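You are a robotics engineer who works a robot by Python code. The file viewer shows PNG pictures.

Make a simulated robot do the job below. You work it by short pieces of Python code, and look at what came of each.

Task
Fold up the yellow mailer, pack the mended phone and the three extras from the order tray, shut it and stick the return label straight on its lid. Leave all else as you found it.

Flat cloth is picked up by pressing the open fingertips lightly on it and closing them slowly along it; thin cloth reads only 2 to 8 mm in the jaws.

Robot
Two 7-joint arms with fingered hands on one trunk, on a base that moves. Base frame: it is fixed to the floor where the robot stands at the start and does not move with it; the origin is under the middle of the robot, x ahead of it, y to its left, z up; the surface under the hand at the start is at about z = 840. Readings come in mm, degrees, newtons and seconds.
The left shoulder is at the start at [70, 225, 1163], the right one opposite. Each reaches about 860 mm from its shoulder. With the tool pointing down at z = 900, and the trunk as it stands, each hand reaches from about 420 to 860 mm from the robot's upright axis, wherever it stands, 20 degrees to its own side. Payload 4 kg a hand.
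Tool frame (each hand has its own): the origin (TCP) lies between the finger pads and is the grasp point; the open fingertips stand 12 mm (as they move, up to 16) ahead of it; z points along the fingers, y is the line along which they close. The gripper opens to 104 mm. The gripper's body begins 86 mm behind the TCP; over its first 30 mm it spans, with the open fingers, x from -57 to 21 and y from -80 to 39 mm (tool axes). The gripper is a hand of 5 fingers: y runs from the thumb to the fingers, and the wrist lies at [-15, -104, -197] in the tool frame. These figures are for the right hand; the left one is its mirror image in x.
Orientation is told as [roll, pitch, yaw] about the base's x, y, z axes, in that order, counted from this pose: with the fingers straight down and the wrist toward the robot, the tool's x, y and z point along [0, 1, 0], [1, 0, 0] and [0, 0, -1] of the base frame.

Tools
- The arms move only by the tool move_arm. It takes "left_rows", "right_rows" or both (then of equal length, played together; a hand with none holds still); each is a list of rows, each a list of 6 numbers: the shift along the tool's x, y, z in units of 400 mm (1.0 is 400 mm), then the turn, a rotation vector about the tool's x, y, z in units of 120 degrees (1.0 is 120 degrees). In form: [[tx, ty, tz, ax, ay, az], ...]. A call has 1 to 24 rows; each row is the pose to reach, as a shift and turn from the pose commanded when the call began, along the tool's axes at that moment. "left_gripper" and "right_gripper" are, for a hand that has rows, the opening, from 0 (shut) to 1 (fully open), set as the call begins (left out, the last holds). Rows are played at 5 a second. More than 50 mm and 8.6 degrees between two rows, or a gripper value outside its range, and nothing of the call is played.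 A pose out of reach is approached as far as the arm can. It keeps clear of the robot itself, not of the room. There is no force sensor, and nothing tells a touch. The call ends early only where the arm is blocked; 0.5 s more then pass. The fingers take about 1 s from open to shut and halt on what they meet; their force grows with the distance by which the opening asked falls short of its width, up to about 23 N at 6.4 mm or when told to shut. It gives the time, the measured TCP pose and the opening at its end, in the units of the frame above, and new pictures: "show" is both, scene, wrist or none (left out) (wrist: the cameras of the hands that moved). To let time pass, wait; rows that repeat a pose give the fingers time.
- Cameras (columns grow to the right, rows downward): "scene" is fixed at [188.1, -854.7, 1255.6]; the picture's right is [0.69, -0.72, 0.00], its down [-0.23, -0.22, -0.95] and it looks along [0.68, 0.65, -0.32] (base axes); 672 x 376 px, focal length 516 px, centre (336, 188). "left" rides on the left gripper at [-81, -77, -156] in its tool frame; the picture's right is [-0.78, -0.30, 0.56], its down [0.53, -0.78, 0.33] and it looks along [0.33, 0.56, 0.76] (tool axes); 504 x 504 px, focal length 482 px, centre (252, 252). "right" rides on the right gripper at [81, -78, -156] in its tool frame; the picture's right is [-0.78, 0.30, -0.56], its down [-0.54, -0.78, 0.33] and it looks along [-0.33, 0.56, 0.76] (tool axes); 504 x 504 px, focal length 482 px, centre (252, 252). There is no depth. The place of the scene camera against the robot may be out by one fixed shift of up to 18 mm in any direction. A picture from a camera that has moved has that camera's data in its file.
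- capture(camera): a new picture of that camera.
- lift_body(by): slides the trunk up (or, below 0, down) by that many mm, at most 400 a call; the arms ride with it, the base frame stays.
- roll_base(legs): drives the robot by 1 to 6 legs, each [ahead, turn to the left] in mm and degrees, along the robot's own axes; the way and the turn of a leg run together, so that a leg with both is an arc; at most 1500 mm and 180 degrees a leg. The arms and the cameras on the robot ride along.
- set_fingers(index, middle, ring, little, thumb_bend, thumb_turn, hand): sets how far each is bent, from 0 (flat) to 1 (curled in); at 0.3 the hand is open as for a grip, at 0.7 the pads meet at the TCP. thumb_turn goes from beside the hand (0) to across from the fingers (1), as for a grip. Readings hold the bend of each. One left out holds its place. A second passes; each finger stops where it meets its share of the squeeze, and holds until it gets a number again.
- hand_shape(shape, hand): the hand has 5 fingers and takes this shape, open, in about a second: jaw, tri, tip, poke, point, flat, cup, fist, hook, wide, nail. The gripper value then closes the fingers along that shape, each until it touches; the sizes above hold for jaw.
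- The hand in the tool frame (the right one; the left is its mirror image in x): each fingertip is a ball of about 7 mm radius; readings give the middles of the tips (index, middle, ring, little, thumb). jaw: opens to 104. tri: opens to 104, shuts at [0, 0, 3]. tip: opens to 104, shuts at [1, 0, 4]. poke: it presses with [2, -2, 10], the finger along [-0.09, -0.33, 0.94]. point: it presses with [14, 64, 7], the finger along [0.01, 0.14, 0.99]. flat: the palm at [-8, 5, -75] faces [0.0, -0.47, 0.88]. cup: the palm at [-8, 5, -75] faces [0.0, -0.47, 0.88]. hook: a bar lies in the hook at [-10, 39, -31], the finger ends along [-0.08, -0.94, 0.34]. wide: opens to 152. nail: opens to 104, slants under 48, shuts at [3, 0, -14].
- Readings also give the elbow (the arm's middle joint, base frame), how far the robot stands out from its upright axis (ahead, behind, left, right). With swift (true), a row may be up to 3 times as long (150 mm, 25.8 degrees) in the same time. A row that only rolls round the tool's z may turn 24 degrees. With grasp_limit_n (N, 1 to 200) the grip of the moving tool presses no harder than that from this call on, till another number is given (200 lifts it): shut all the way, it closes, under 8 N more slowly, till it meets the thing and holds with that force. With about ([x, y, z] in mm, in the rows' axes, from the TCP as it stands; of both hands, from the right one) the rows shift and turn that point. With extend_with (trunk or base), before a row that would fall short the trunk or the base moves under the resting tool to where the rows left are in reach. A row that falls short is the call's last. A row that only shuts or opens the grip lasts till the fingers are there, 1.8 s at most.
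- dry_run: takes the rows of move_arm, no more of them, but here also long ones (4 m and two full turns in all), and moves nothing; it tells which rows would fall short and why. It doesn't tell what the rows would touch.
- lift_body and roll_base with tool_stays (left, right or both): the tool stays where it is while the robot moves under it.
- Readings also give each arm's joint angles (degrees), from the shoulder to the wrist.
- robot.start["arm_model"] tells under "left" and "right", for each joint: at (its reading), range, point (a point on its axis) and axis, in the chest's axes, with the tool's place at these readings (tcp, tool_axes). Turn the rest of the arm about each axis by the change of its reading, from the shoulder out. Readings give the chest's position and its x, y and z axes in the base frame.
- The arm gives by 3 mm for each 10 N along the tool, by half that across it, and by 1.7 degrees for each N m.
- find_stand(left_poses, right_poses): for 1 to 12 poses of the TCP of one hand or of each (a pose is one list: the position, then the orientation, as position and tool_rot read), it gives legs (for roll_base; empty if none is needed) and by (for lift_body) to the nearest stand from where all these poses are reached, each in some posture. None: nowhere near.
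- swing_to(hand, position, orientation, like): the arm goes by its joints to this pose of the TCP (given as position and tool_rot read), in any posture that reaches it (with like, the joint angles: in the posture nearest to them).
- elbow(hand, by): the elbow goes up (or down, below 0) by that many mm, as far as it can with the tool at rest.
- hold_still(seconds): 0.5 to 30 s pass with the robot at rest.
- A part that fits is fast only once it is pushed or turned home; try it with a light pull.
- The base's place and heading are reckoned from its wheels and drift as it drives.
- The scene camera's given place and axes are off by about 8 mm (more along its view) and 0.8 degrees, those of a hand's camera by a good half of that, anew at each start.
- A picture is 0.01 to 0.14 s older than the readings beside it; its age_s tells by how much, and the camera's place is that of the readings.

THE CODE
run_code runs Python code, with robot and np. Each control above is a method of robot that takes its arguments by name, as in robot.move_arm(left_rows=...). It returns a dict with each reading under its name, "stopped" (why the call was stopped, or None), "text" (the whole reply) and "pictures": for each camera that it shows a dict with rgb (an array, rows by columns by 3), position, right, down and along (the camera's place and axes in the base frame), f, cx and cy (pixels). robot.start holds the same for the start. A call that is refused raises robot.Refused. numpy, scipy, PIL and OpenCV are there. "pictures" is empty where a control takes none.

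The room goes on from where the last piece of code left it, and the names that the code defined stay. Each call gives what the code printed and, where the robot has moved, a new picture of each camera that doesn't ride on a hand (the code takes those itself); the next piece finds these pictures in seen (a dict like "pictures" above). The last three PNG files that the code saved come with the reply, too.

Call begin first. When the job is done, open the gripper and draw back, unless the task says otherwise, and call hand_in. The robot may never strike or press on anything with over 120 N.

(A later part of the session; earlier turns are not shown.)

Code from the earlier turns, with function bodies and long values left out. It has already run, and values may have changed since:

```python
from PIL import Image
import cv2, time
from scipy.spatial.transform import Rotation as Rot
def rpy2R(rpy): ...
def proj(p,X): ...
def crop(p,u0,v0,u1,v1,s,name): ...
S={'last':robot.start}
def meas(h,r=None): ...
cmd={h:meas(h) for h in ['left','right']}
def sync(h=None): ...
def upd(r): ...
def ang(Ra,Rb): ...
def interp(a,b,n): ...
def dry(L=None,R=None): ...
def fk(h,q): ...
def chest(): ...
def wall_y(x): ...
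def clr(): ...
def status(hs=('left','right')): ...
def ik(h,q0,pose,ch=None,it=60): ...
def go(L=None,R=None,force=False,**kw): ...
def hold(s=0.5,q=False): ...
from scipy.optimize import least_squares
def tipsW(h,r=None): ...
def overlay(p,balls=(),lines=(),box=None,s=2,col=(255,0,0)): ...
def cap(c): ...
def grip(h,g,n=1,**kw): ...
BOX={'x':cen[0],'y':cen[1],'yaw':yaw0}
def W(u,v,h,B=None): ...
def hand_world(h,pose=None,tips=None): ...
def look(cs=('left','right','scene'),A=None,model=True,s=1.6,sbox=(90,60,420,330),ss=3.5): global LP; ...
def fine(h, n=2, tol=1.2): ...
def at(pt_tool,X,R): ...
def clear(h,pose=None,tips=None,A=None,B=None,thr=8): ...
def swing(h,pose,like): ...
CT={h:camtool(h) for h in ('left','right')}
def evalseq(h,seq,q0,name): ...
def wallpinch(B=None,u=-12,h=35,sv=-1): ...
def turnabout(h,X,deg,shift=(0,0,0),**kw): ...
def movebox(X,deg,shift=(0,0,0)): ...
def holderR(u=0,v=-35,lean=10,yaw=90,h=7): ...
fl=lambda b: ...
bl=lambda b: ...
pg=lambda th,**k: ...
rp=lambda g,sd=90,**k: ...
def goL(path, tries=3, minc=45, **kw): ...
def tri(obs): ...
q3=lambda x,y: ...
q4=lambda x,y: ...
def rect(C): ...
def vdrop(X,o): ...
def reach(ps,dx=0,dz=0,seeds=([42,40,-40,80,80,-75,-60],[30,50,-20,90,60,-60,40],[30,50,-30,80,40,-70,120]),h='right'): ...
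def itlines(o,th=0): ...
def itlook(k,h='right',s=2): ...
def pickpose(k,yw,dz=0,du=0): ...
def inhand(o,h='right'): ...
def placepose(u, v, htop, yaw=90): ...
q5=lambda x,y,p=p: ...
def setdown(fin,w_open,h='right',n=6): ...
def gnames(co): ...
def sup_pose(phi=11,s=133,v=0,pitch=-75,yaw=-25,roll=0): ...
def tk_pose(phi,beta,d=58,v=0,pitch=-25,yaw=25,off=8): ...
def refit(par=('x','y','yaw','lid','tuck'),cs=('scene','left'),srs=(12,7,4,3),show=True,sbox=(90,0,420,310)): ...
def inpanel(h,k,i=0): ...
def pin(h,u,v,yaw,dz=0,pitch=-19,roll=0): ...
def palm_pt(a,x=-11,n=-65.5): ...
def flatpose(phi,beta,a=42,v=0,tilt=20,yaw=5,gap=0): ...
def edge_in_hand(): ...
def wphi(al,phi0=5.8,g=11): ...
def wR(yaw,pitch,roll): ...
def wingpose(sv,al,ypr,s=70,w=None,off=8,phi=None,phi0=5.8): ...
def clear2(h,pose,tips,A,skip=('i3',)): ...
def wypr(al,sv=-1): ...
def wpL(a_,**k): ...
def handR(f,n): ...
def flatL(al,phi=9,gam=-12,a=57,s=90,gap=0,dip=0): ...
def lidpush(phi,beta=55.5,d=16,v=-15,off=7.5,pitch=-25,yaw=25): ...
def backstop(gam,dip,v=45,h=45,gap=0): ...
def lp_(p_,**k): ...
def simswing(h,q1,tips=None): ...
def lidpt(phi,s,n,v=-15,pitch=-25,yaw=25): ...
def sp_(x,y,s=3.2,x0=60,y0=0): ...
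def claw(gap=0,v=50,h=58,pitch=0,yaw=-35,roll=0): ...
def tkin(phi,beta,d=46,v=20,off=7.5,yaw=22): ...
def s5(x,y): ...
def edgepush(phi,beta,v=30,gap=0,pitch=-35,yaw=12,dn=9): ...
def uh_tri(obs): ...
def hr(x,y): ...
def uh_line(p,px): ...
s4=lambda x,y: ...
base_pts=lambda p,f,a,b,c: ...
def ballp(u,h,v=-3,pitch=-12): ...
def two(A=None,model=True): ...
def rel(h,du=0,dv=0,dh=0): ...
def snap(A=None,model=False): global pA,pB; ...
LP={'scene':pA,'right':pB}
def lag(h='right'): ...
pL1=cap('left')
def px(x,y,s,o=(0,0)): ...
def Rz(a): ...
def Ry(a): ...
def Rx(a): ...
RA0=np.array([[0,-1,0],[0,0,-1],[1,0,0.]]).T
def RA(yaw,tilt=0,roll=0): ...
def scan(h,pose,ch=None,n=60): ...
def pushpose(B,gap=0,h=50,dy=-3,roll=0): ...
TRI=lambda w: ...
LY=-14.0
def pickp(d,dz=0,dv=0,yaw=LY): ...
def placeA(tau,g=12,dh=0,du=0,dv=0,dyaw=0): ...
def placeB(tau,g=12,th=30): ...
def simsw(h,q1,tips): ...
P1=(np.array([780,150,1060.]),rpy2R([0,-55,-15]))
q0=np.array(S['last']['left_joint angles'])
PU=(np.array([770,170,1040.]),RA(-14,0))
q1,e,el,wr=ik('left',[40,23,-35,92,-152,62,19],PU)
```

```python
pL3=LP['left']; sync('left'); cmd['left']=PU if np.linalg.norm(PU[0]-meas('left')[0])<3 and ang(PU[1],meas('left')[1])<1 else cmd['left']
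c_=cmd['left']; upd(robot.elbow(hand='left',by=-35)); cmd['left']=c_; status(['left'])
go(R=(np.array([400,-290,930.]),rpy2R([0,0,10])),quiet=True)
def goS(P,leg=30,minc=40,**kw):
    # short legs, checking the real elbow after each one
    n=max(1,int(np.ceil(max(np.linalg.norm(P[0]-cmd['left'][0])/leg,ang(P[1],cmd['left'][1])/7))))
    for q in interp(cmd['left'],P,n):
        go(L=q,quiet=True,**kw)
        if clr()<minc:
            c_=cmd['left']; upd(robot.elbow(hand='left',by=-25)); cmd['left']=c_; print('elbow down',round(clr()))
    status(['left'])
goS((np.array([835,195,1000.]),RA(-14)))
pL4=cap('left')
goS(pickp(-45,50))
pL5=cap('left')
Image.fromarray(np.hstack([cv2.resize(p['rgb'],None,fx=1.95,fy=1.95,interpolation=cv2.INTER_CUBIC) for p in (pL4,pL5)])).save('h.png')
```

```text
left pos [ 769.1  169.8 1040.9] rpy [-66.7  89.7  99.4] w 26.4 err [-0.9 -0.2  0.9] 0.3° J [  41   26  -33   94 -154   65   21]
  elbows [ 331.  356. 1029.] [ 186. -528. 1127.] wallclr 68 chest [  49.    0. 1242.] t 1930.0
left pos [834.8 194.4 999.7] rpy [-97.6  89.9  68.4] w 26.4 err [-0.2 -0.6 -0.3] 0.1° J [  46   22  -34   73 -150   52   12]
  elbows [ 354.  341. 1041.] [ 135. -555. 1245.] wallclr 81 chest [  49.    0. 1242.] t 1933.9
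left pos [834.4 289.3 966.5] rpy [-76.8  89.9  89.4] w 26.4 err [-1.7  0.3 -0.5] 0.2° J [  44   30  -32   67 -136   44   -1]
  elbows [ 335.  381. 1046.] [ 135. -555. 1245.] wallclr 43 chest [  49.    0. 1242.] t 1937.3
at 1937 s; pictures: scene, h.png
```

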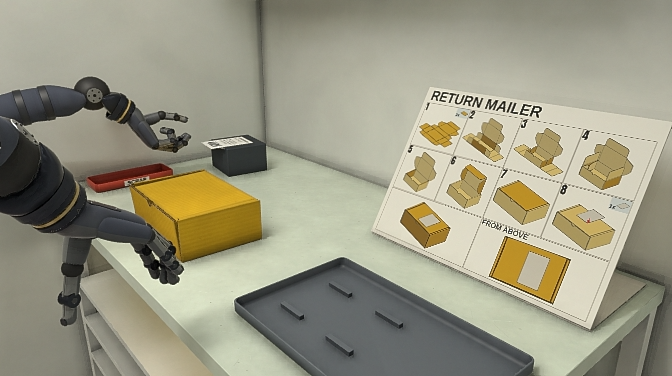

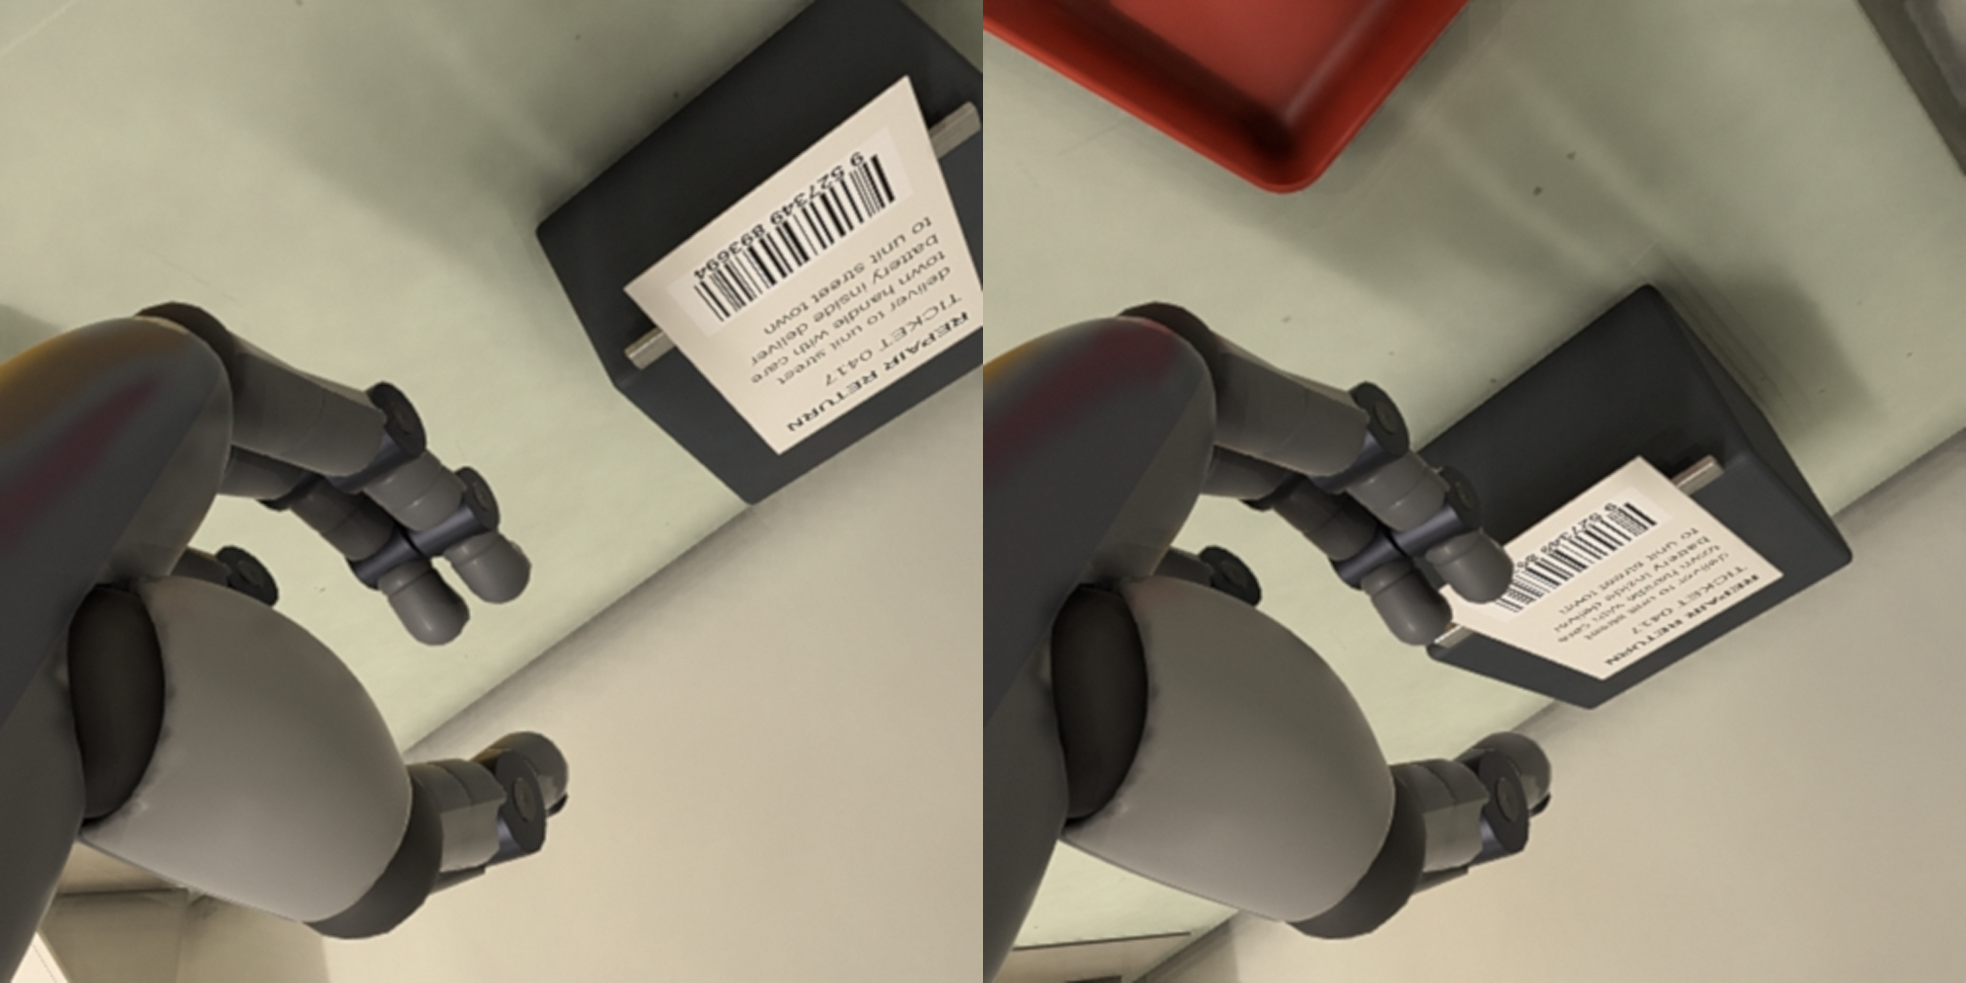

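```python
OB={'NR':[(pL1,px(846,374,2.5)),(pL3,px(787,218,2)),(pL4,px(623,289,1.95))],
    'NL':[(pL1,px(630,449,2.5)),(pL4,px(907,75,1.95)),(pL5,px(657,456,1.95))],
    'FR':[(pL1,px(821,12,2.5)),(pL3,px(892,382,2)),(pL4,px(778,454,1.95)),(pL5,px(619,679,1.95))],
    'FL':[(pL1,px(621,127,2.5)),(pL5,px(800,574,1.95))]}
LC={}
for k,ob in OB.items():
    X,e=tri(ob); LC[k]=X; print(k,X.round(1),round(e,1))
    if len(ob)>2: print('   palm-up only',*[np.round(a,1) for a in tri(ob[1:])])
for a,b in (('NR','NL'),('FR','FL'),('NR','FR'),('NL','FL')):
    d=LC[b]-LC[a]; print(a,b,np.linalg.norm(d).round(1),np.degrees(np.arctan2(d[1],d[0])).round(1))
nc=(LC['NR']+LC['NL'])/2
for nm,ob in (('bar R',[(pL4,px(626,350,1.95)),(pL3,px(778,278,2)),(pL1,px(884,281,2.5))]),('bar L',[(pL4,px(970,103,1.95)),(pL5,px(729,456,1.95))])):
    X,e=tri(ob); print(nm,((X-nc)@Rz(LY)).round(1),round(e,1))
```

```text
NR [874.9 240.9 916.7] 1.3
   palm-up only [870.3 242.5 921.2] 0.1
NL [892.7 314.9 916.5] 2.0
   palm-up only [890.8 315.4 918. ] 0.6
FR [985.8 214.5 917.2] 1.7
   palm-up only [983.5 215.7 918.6] 1.2
FL [1003.6  288.5  916.9] 0.3
NR NL 76.1 76.5
FR FL 76.1 76.5
NR FR 114.0 -13.4
NL FL 113.9 -13.4
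bar R [ 25.  -49.2  -3.1] 1.1
bar L [22.5 50.3 -1.7] 0.5
at 1937 s; pictures: none, as the robot has not moved
```

```python
LY=-13.45; NC=np.array([883.3,278.1,917.3])
def pickp(d,dz=0,dv=0): return at(np.array([0,0,3.5]),NC+Rz(LY)@np.array([d,dv,dz]),RA(LY))
goS(pickp(-35,1),leg=18)
goS(pickp(-15,1),leg=12); fine('left')
def showL(name='h.png',box=(130,180,470,480),s=4,corners=None):
    p=cap('left'); cs=corners if corners is not None else np.array([LC[k] for k in ('NR','NL','FL','FR','NR')])
    im=overlay(p,lines=[cs],box=box,s=s)
    for X in tipsW('left')[[0,1,4]]:
        uv=(proj(p,X)-box[:2]+0.5)*s; d=(X-p['position'])@p['along']; cv2.circle(im,tuple(int(a) for a in uv),int(7*482/d*s),(0,255,0),1)
    Image.fromarray(im).save(name); return p
pL6=showL(); pS=cap('scene'); crop(pS,140,105,290,195,9,'s.png')
print(((tipsW('left')-NC)@Rz(LY)).round(1)); print(clear('left',thr=30))
```

```text
left pos [844.8 286.6 917.2] rpy [-99.3  89.9  67. ] w 26.4 err [-1.1 -0.5 -1.1] 0.3° J [  44   26  -33   57 -135   37   -6]
  elbows [ 340.  363. 1040.] [ 135. -555. 1245.] wallclr 60 chest [  49.    0. 1242.] t 1941.7
left pos [864.3 284.1 918.5] rpy [-98.7  90.   67.8] w 26.4 err [-1.   1.7  0.2] 0.1° J [  48   23  -34   50 -133   35  -10]
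  elbows [ 362.  346. 1049.] [ 135. -555. 1245.] wallclr 75 chest [  49.    0. 1242.] t 1943.2
[[-15.8   8.7 -15.8]
 [-15.5  -9.4 -16.2]
 [-74.1 -26.2  11.1]
 [-82.  -36.2  12.4]
 [-16.7  -0.9  24.4]]
{'table': ('m1', 23.8)}
at 1945 s; pictures: scene, h.png, s.png
```

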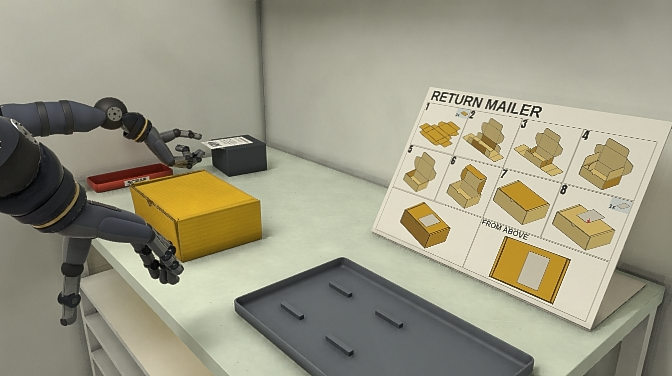

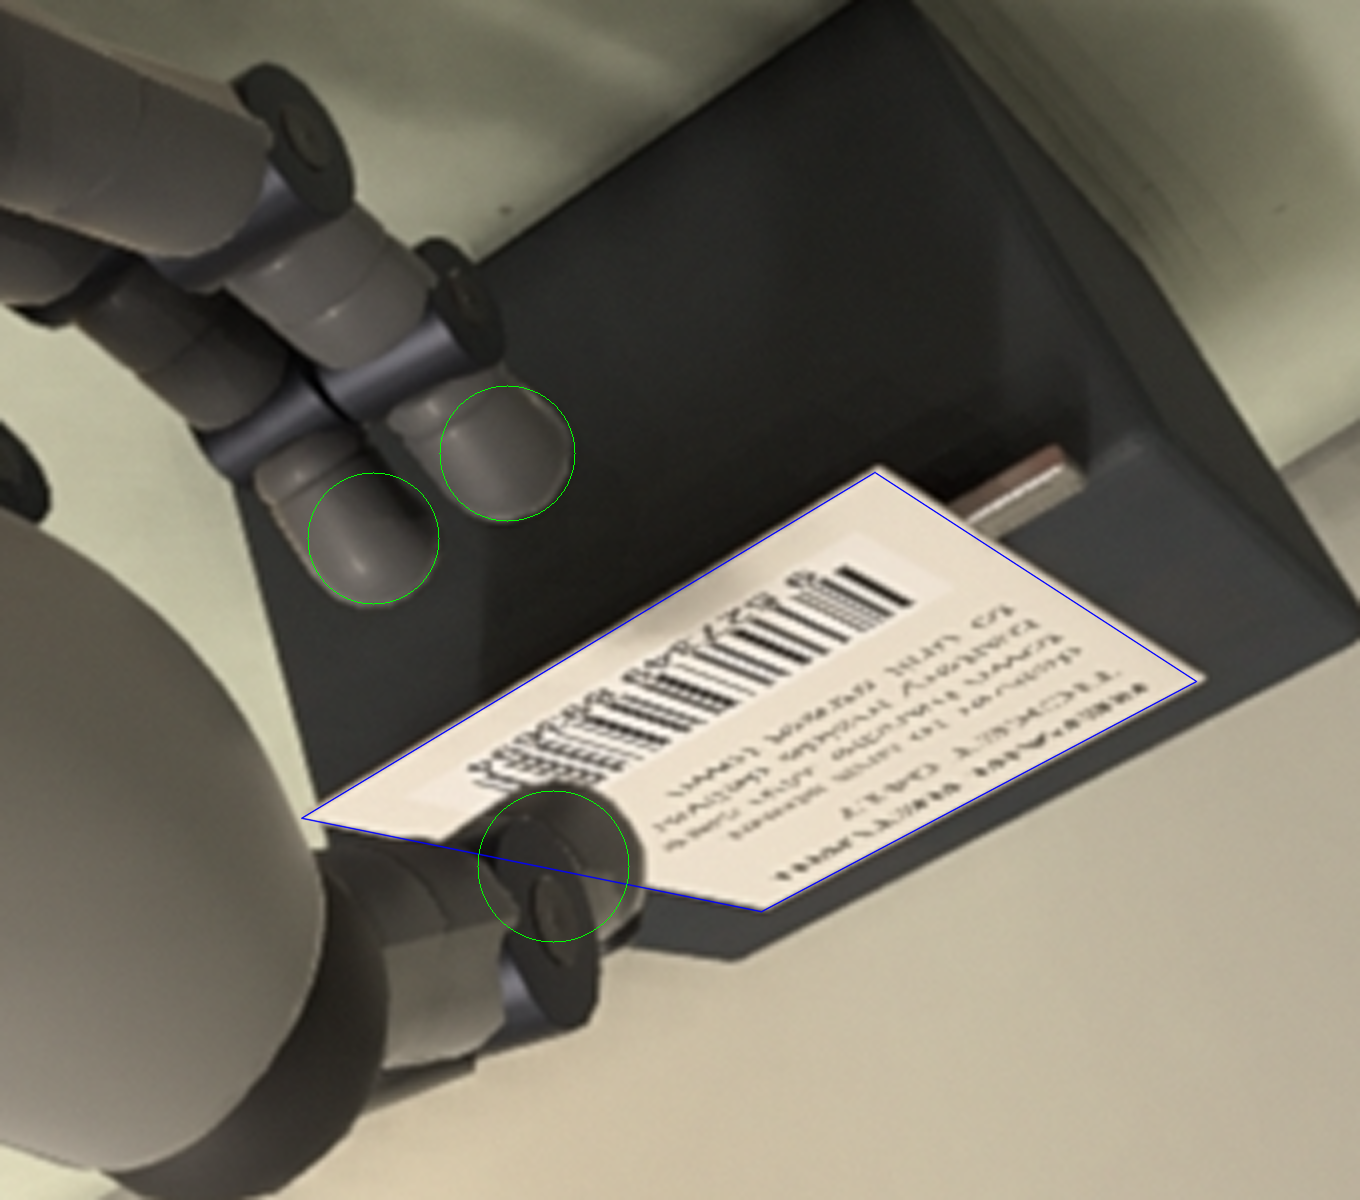

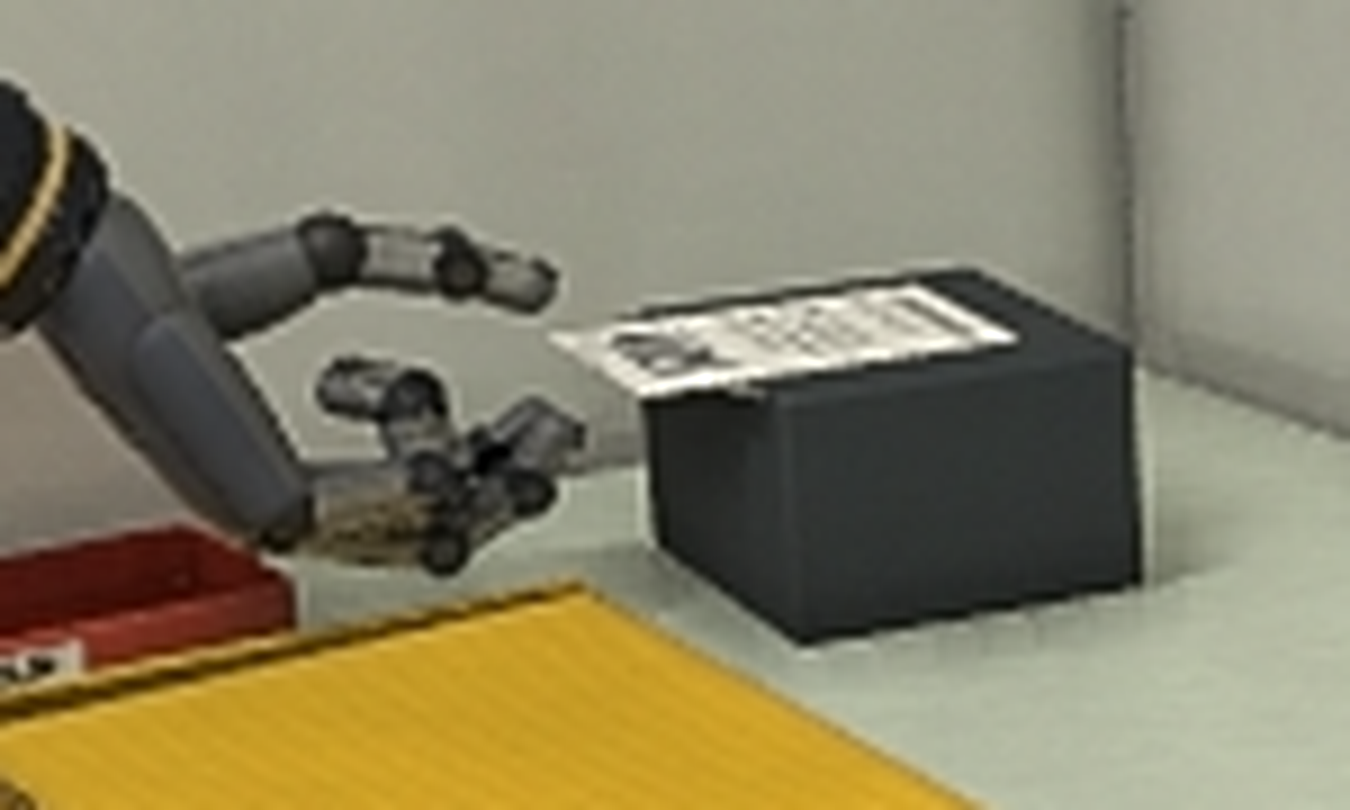

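```python
def tl(): return ((tipsW('left')-NC)@Rz(LY))[[0,1,4]].round(1)
status(['left'])
go(L=pickp(10,0.5),step=6,quiet=True); hold(0.5,True); print(tl()); status(['left'])
pL7=showL(); pS=cap('scene'); crop(pS,140,105,290,195,9,'s.png')
```

```text
left pos [863.8 282.1 921.1] rpy [-92.2  89.8  74.4] w 26.4 err [-1.5 -0.3  2.8] 0.2° J [  48   23  -34   50 -133   35  -10]
  elbows [ 361.  344. 1050.] [ 135. -555. 1245.] wallclr 78 chest [  49.    0. 1242.] t 1944.2
[[ 11.6   7.4 -18.4]
 [ 11.8 -10.7 -18.8]
 [ 10.7  -2.2  21.8]]
left pos [890.1 274.5 918.5] rpy [-90.1  89.9  76.3] w 26.4 err [ 0.5 -2.1  0.7] 0.2° J [  54   18  -35   37 -128   32  -18]
  elbows [ 388.  315. 1072.] [ 135. -555. 1245.] wallclr 103 chest [  49.    0. 1242.] t 1949.2
at 1950 s; pictures: scene, h.png, s.png
```

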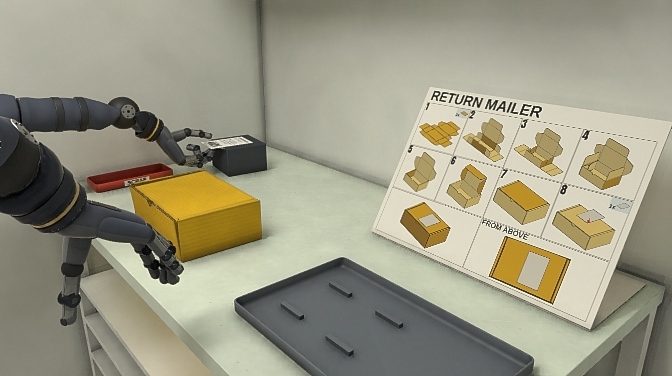

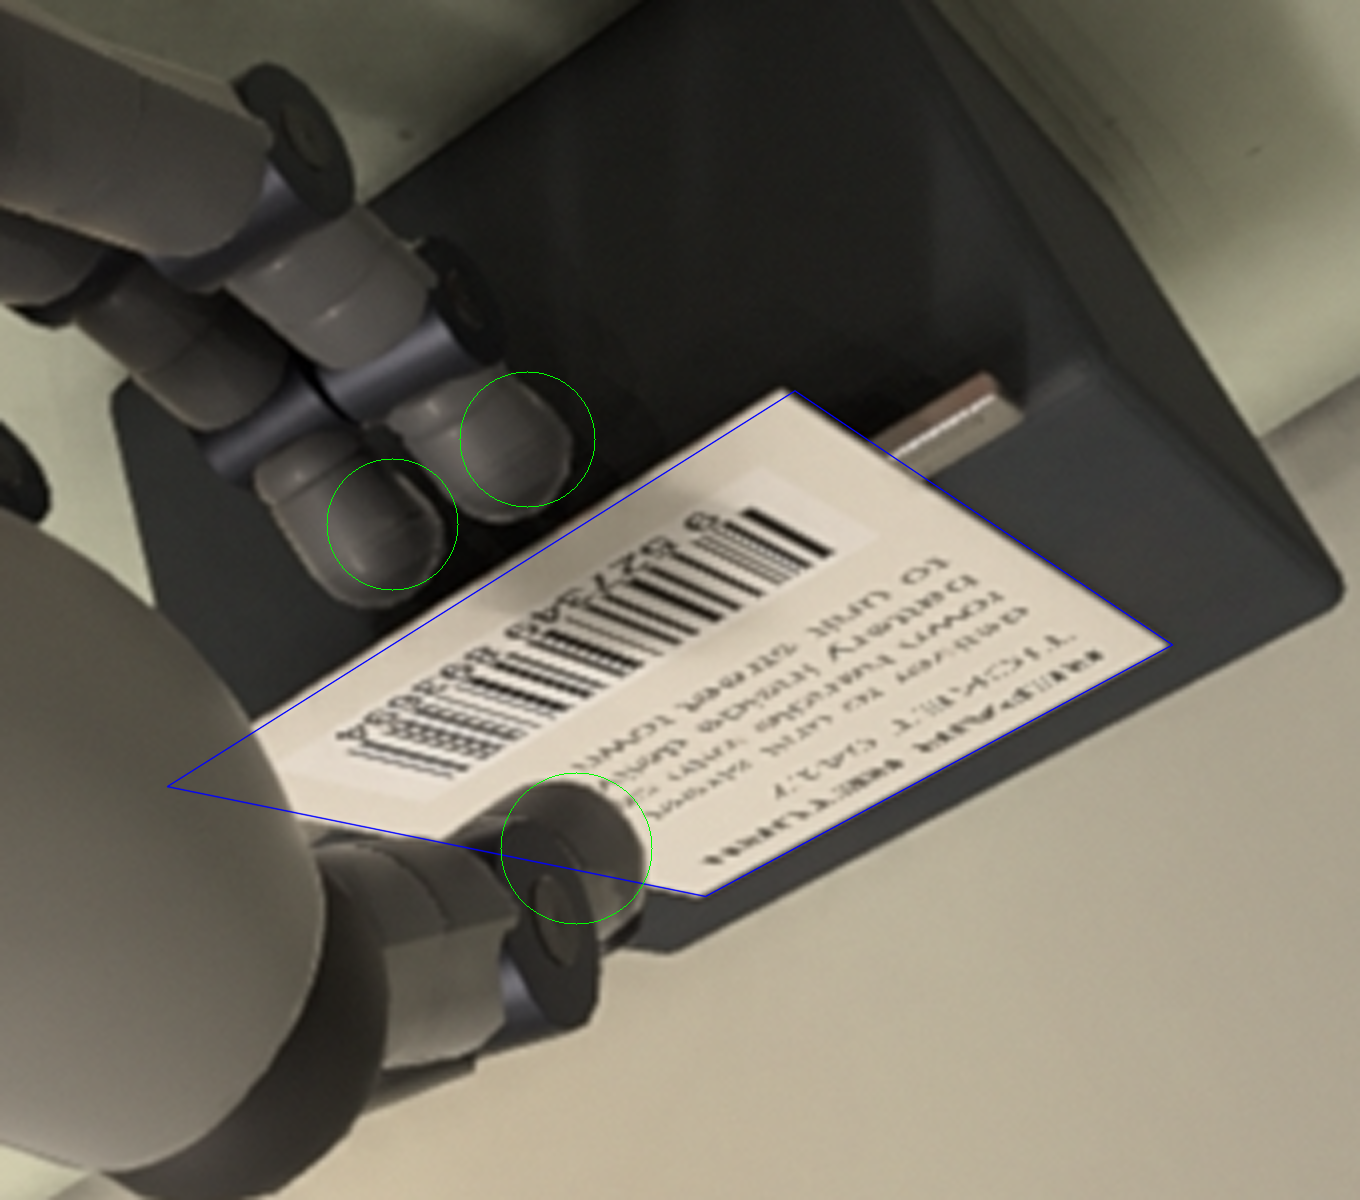

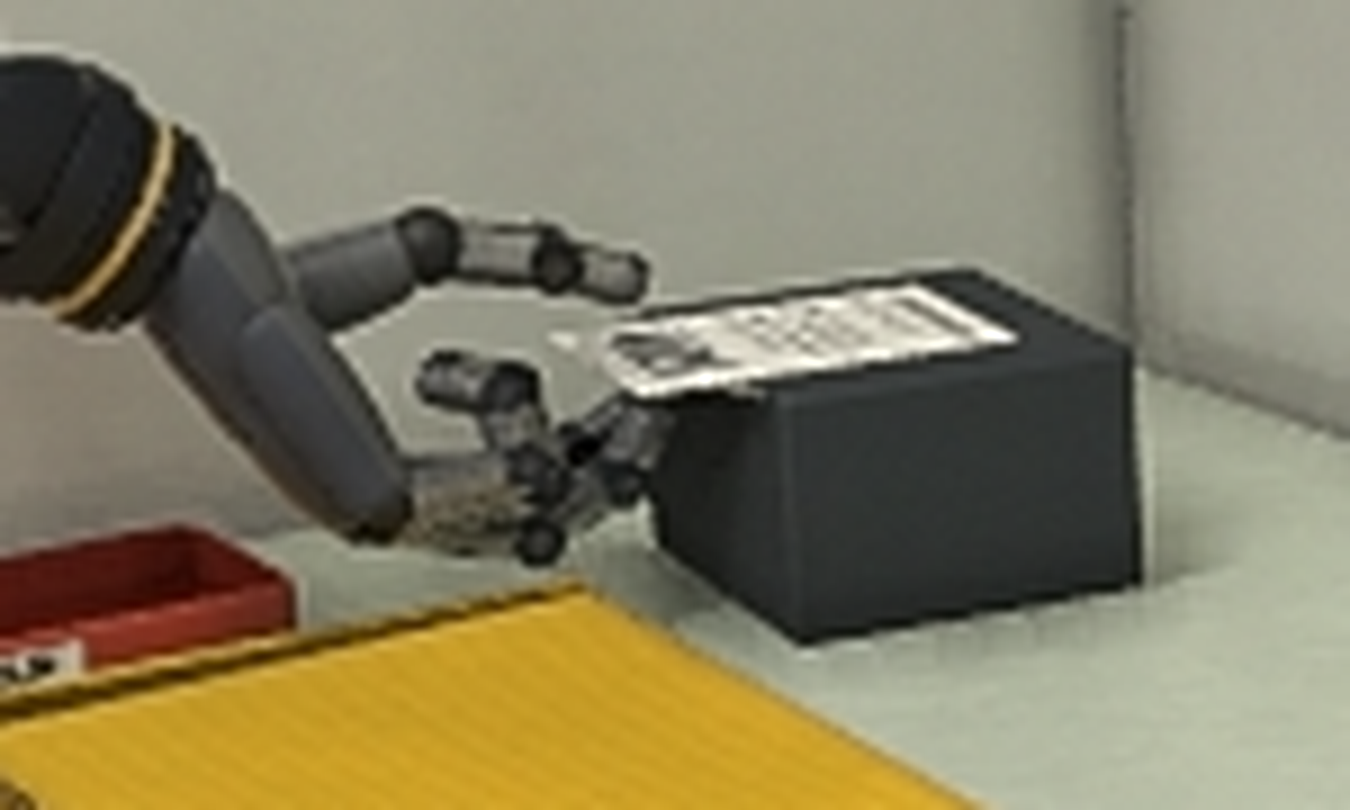

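```python
grip('left',0.12,2,grasp_limit_n=7); print(tl(),S['last']['left_gripper_width'])
grip('left',0.0,3,grasp_limit_n=7); hold(1,True); print(tl(),S['last']['left_gripper_width'],S['last']['left_fingertips']); status(['left'])
pL8=showL(); pS=cap('scene'); crop(pS,140,105,290,195,9,'s.png')
```

```text
[[ 11.6   6.8 -12.5]
 [ 11.9 -11.  -11.3]
 [ 10.7  -2.2  15.3]] 12.4
[[ 11.1   7.2  -4.7]
 [ 11.9 -10.8  -4.8]
 [ 11.   -1.6   6.5]] 0.0 [[-9.2, 5.8, 3.6], [8.8, 5.9, 4.4], [25.3, -4.7, -64.9], [37.9, -4.6, -69.5], [-0.4, -5.4, 3.5]]
left pos [890.1 274.4 918.4] rpy [-87.1  89.9  79.4] w 0.0 err [ 0.5 -2.2  0.6] 0.1° J [  54   18  -35   37 -128   32  -18]
  elbows [ 388.  315. 1072.] [ 135. -555. 1245.] wallclr 103 chest [  49.    0. 1242.] t 1956.2
at 1957 s; pictures: scene, h.png, s.png
```

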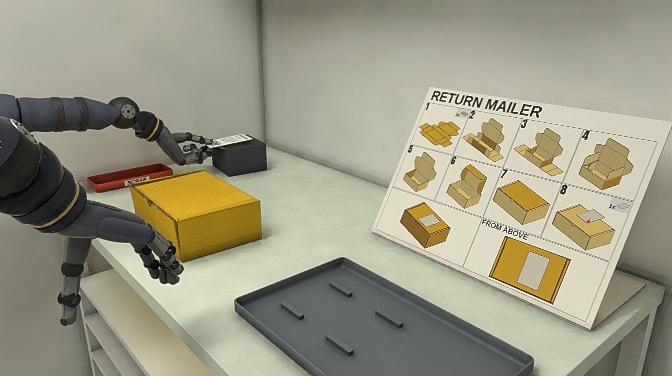

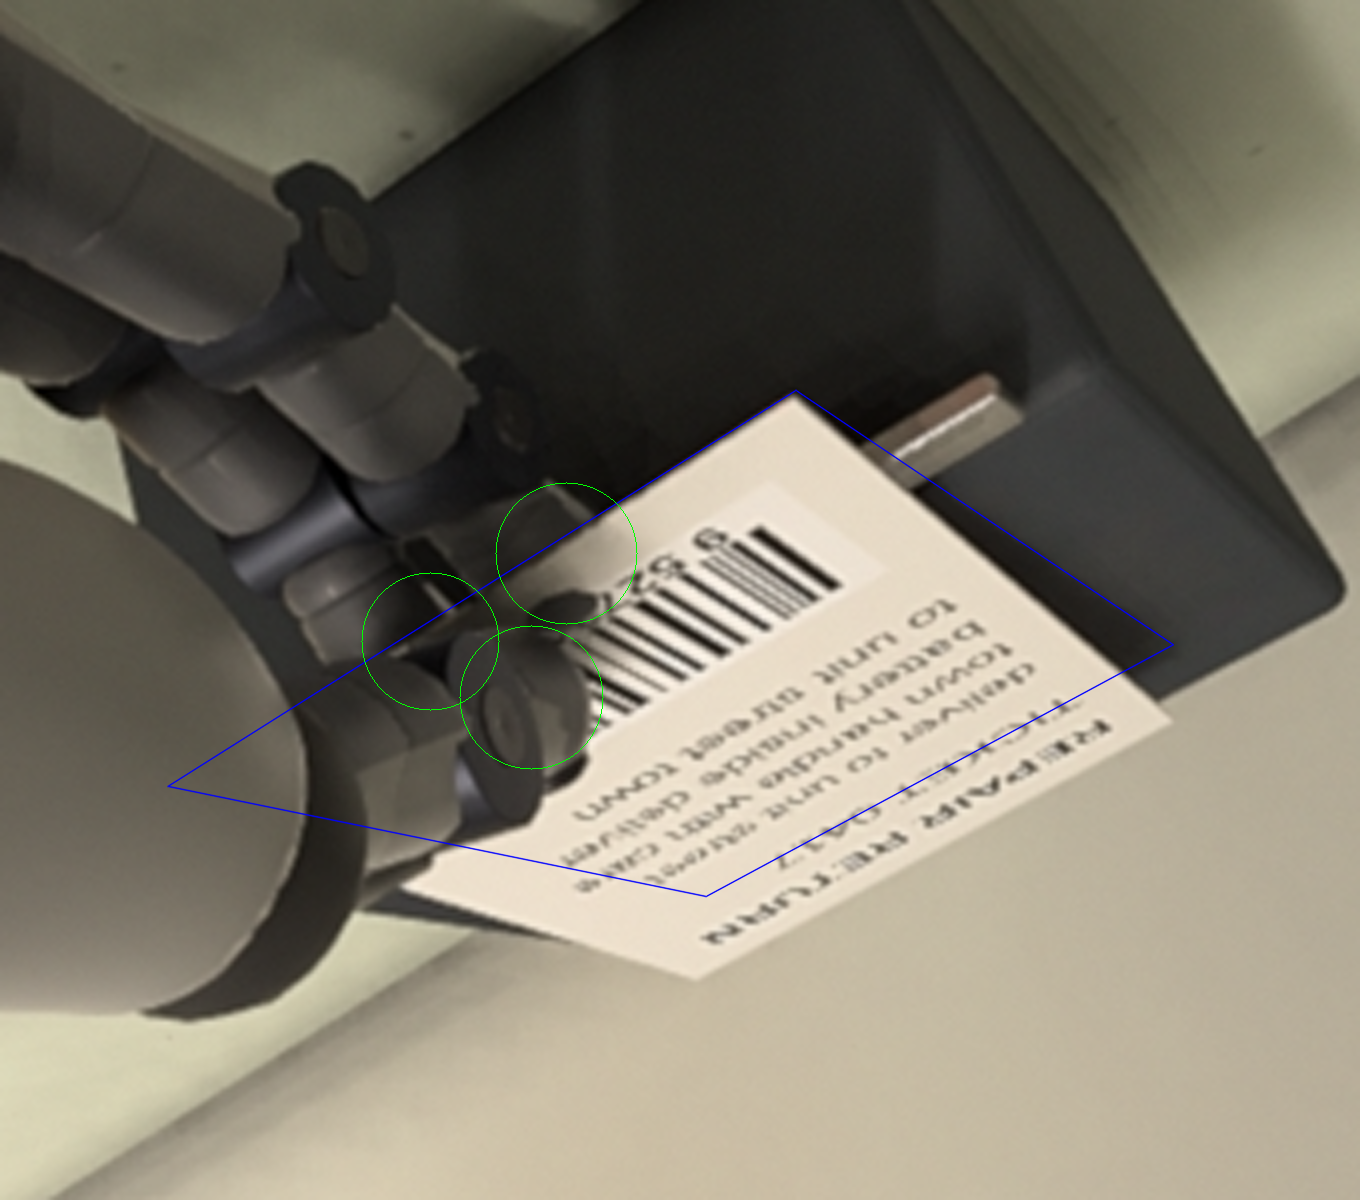

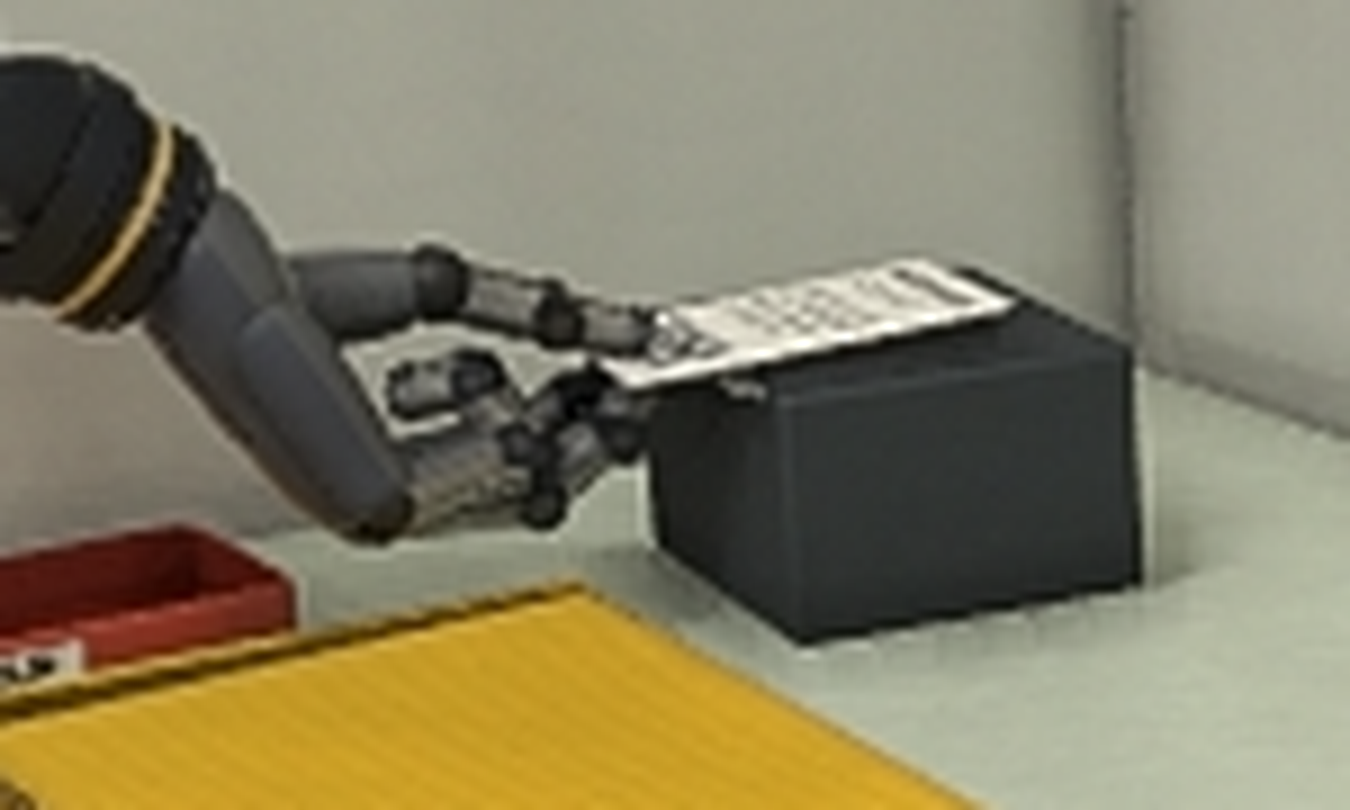

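```python
go(L=pickp(8,12),step=4,quiet=True)
go(L=pickp(0,40),step=10,quiet=True); hold(0.5,True); status(['left'])
pL9=cap('left'); Image.fromarray(overlay(pL9,lines=[],box=(130,180,470,480),s=4)).save('h.png'); pS9=cap('scene'); crop(pS9,140,95,290,185,9,'s.png'); print(S['last']['left_fingertips'])
```

```text
left pos [880.  278.8 958.2] rpy [-83.8  89.9  82.7] w 0.0 err [ 0.1 -0.1  0.9] 0.1° J [  53   23  -35   49 -133   39   -8]
  elbows [ 377.  342. 1070.] [ 135. -555. 1245.] wallclr 78 chest [  49.    0. 1242.] t 1961.7
[[-9.2, 5.8, 3.6], [8.4, 5.7, 3.0], [24.8, -4.6, -65.6], [37.9, -4.6, -69.5], [-0.4, -5.4, 3.5]]
at 1963 s; pictures: scene, h.png, s.png
```

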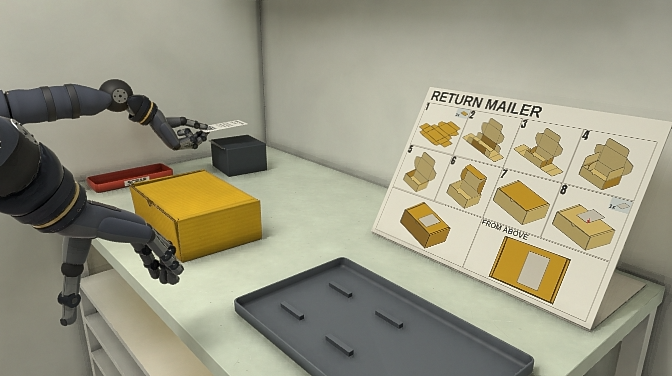

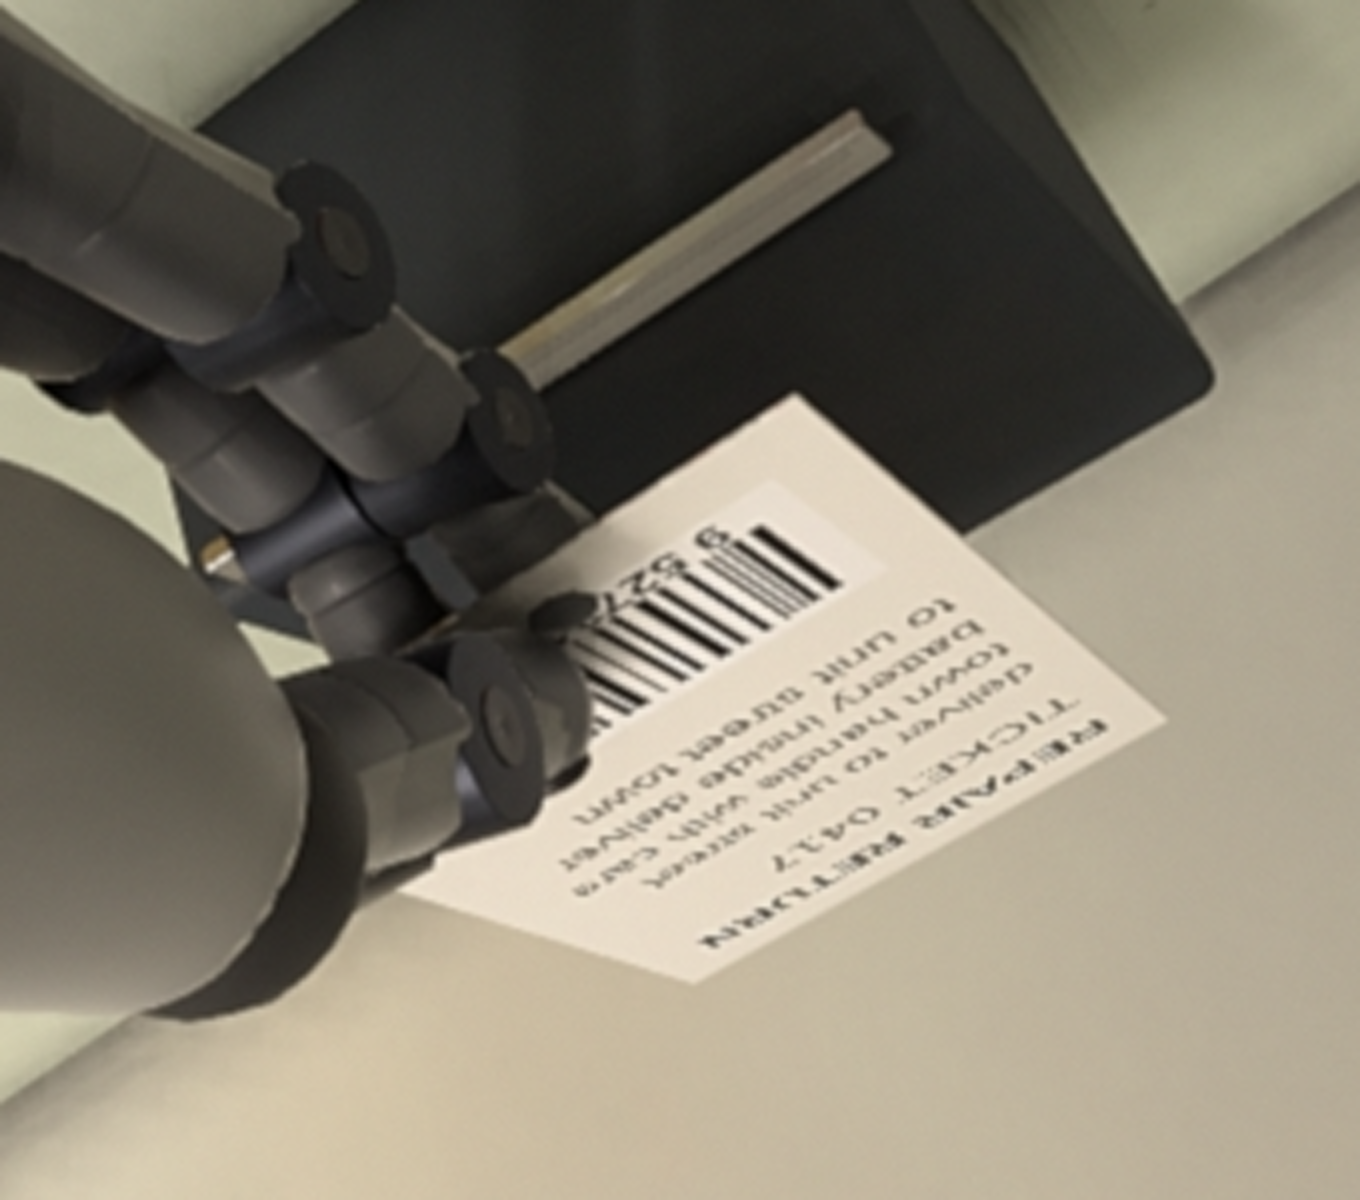

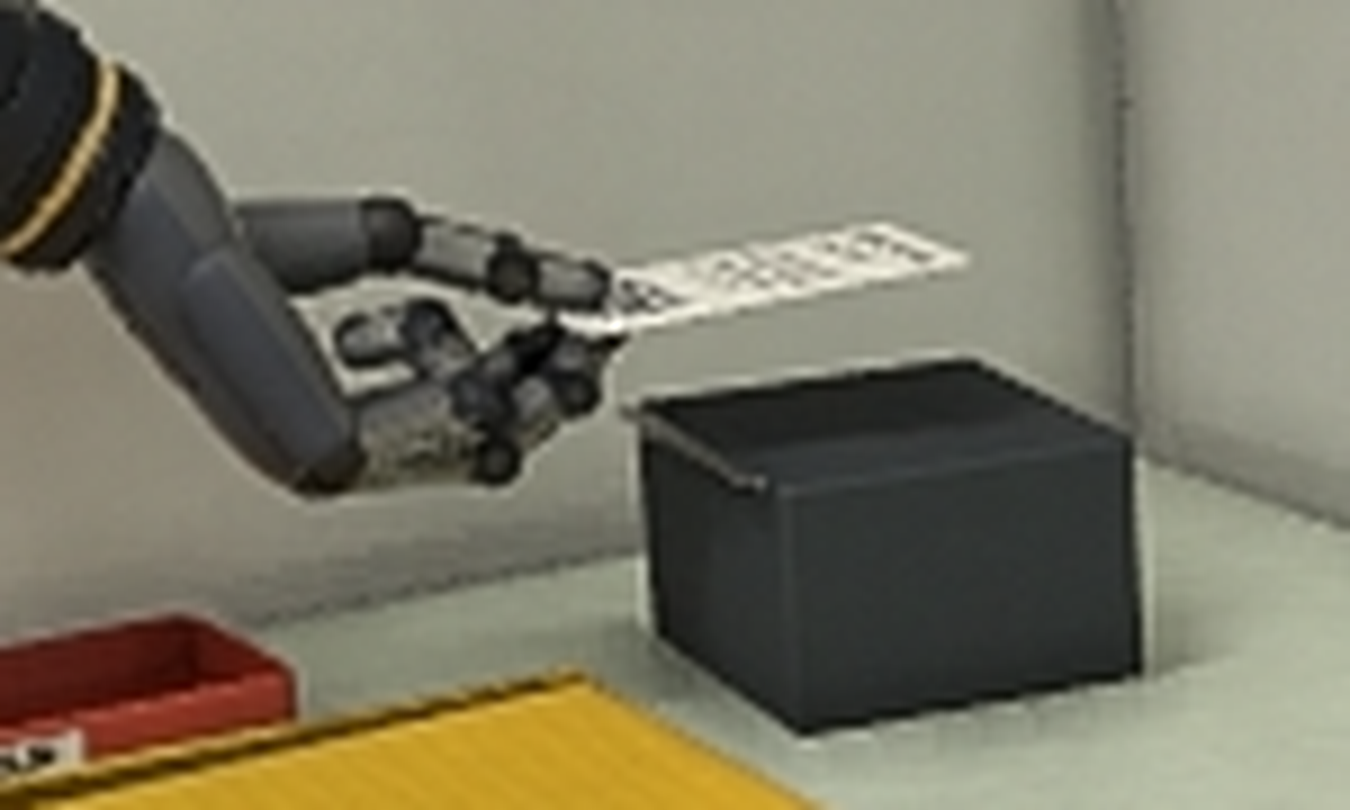

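```python
LW,LL=76.0,114.0
LCORN={'NR':np.array([0,-38,0.]),'NL':np.array([0,38,0.]),'FL':np.array([114,38,0.]),'FR':np.array([114,-38,0.])}
def campose(p,h):  # tool pose that belongs to a hand-camera picture
    c,Rc=CT[h]; Rw=np.array([p['right'],p['down'],p['along']]).T; R=Rw@np.linalg.inv(Rc); U,_,Vt=np.linalg.svd(R); R=U@Vt; return p['position']-R@c,R
def fitlabel(p,cor,edges=(),x0=None):
    tp,tR=campose(p,'left')
    def T(x): return x[:3],RA0.T@Rot.from_rotvec(np.radians(x[3:])).as_matrix()
    def f(x):
        t,R=T(x); w=lambda X: tp+tR@(t+R@X); r=[proj(p,w(LCORN[k]))-v for k,v in cor.items()]
        for a,b,v in edges:
            A_,B_=proj(p,w(LCORN[a])),proj(p,w(LCORN[b])); d=(B_-A_)/np.linalg.norm(B_-A_); r.append([d[0]*(v-A_)[1]-d[1]*(v-A_)[0]])
        r.append([0.7*((np.array([0,0,3.5])-t)@R[:,2])])
        return np.concatenate(r)
    s=least_squares(f,np.array([0,0,-7,0,0,0.]) if x0 is None else x0); print(s.x.round(1),'res',s.fun.round(1)); return T(s.x)
o_=(130,180)
LT=fitlabel(pL9,{'NL':px(795,393,4,o_),'FL':px(1167,719,4,o_),'FR':px(694,983,4,o_)},[('NR','FR',px(400,891,4,o_)),('NR','NL',px(590,525,4,o_))])
print(campose(pL9,'left')[0],meas('left')[0])
def labW(pose=None):
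    p,R=pose or meas('left'); return np.array([p+R@(LT[0]+LT[1]@LCORN[k]) for k in ('NR','NL','FL','FR','NR')])
TGT=np.array([57.,-20.5])
def placeL(tau,dh=0,du=0,dv=0,dyaw=0,roll=0):
    Rl=Rz(BOX['yaw']+dyaw)@Ry(tau)@Rx(roll); R=Rl@LT[1].T
    return at(LT[0]+LT[1]@np.array([114,0,0.]),W(TGT[0]+du,TGT[1]+dv,77.3+dh),R)
TPS=np.array(S['last']['left_fingertips'])
for tau in (16,18,20): print(tau,clear('left',placeL(tau),TPS,thr=15))
way=[(np.array([830,200,1010.]),RA(-14,5)),(np.array([730,70,1030.]),RA(-12,15)),placeL(18,50),placeL(18,0)]
dry(L=way)
Image.fromarray(overlay(pS9,lines=[labW()],box=(140,95,290,185),s=9)).save('s.png')
```

```text
[-3.6  1.4 -9.1 -2.4 -4.3 -2.7] res [-0.1 -0.   0.2 -0.2 -0.3  0.2  0.1 -0.2  0.2]
[881.7738329  275.02949583 960.76652485] [880.  278.8 958.2]
16 {'front': ('m1', -1.7), 'lid': ('m2', 0.5), 'tuck': ('m2', 0.5)}
18 {'front': ('m1', 2.3), 'lid': ('m2', 5.1), 'tuck': ('m2', 5.1)}
20 {'front': ('m1', 6.8), 'lid': ('m2', 9.7), 'tuck': ('m2', 9.7)}
every row is in reach
left fingertips at the last pose, as now bent (base frame): [[628.0, -22.0, 949.0], [626.0, -40.0, 949.0], [564.0, -52.0, 984.0], [559.0, -63.0, 985.0], [630.0, -32.0, 959.0]]
at 1965 s; pictures: scene, s.png
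```

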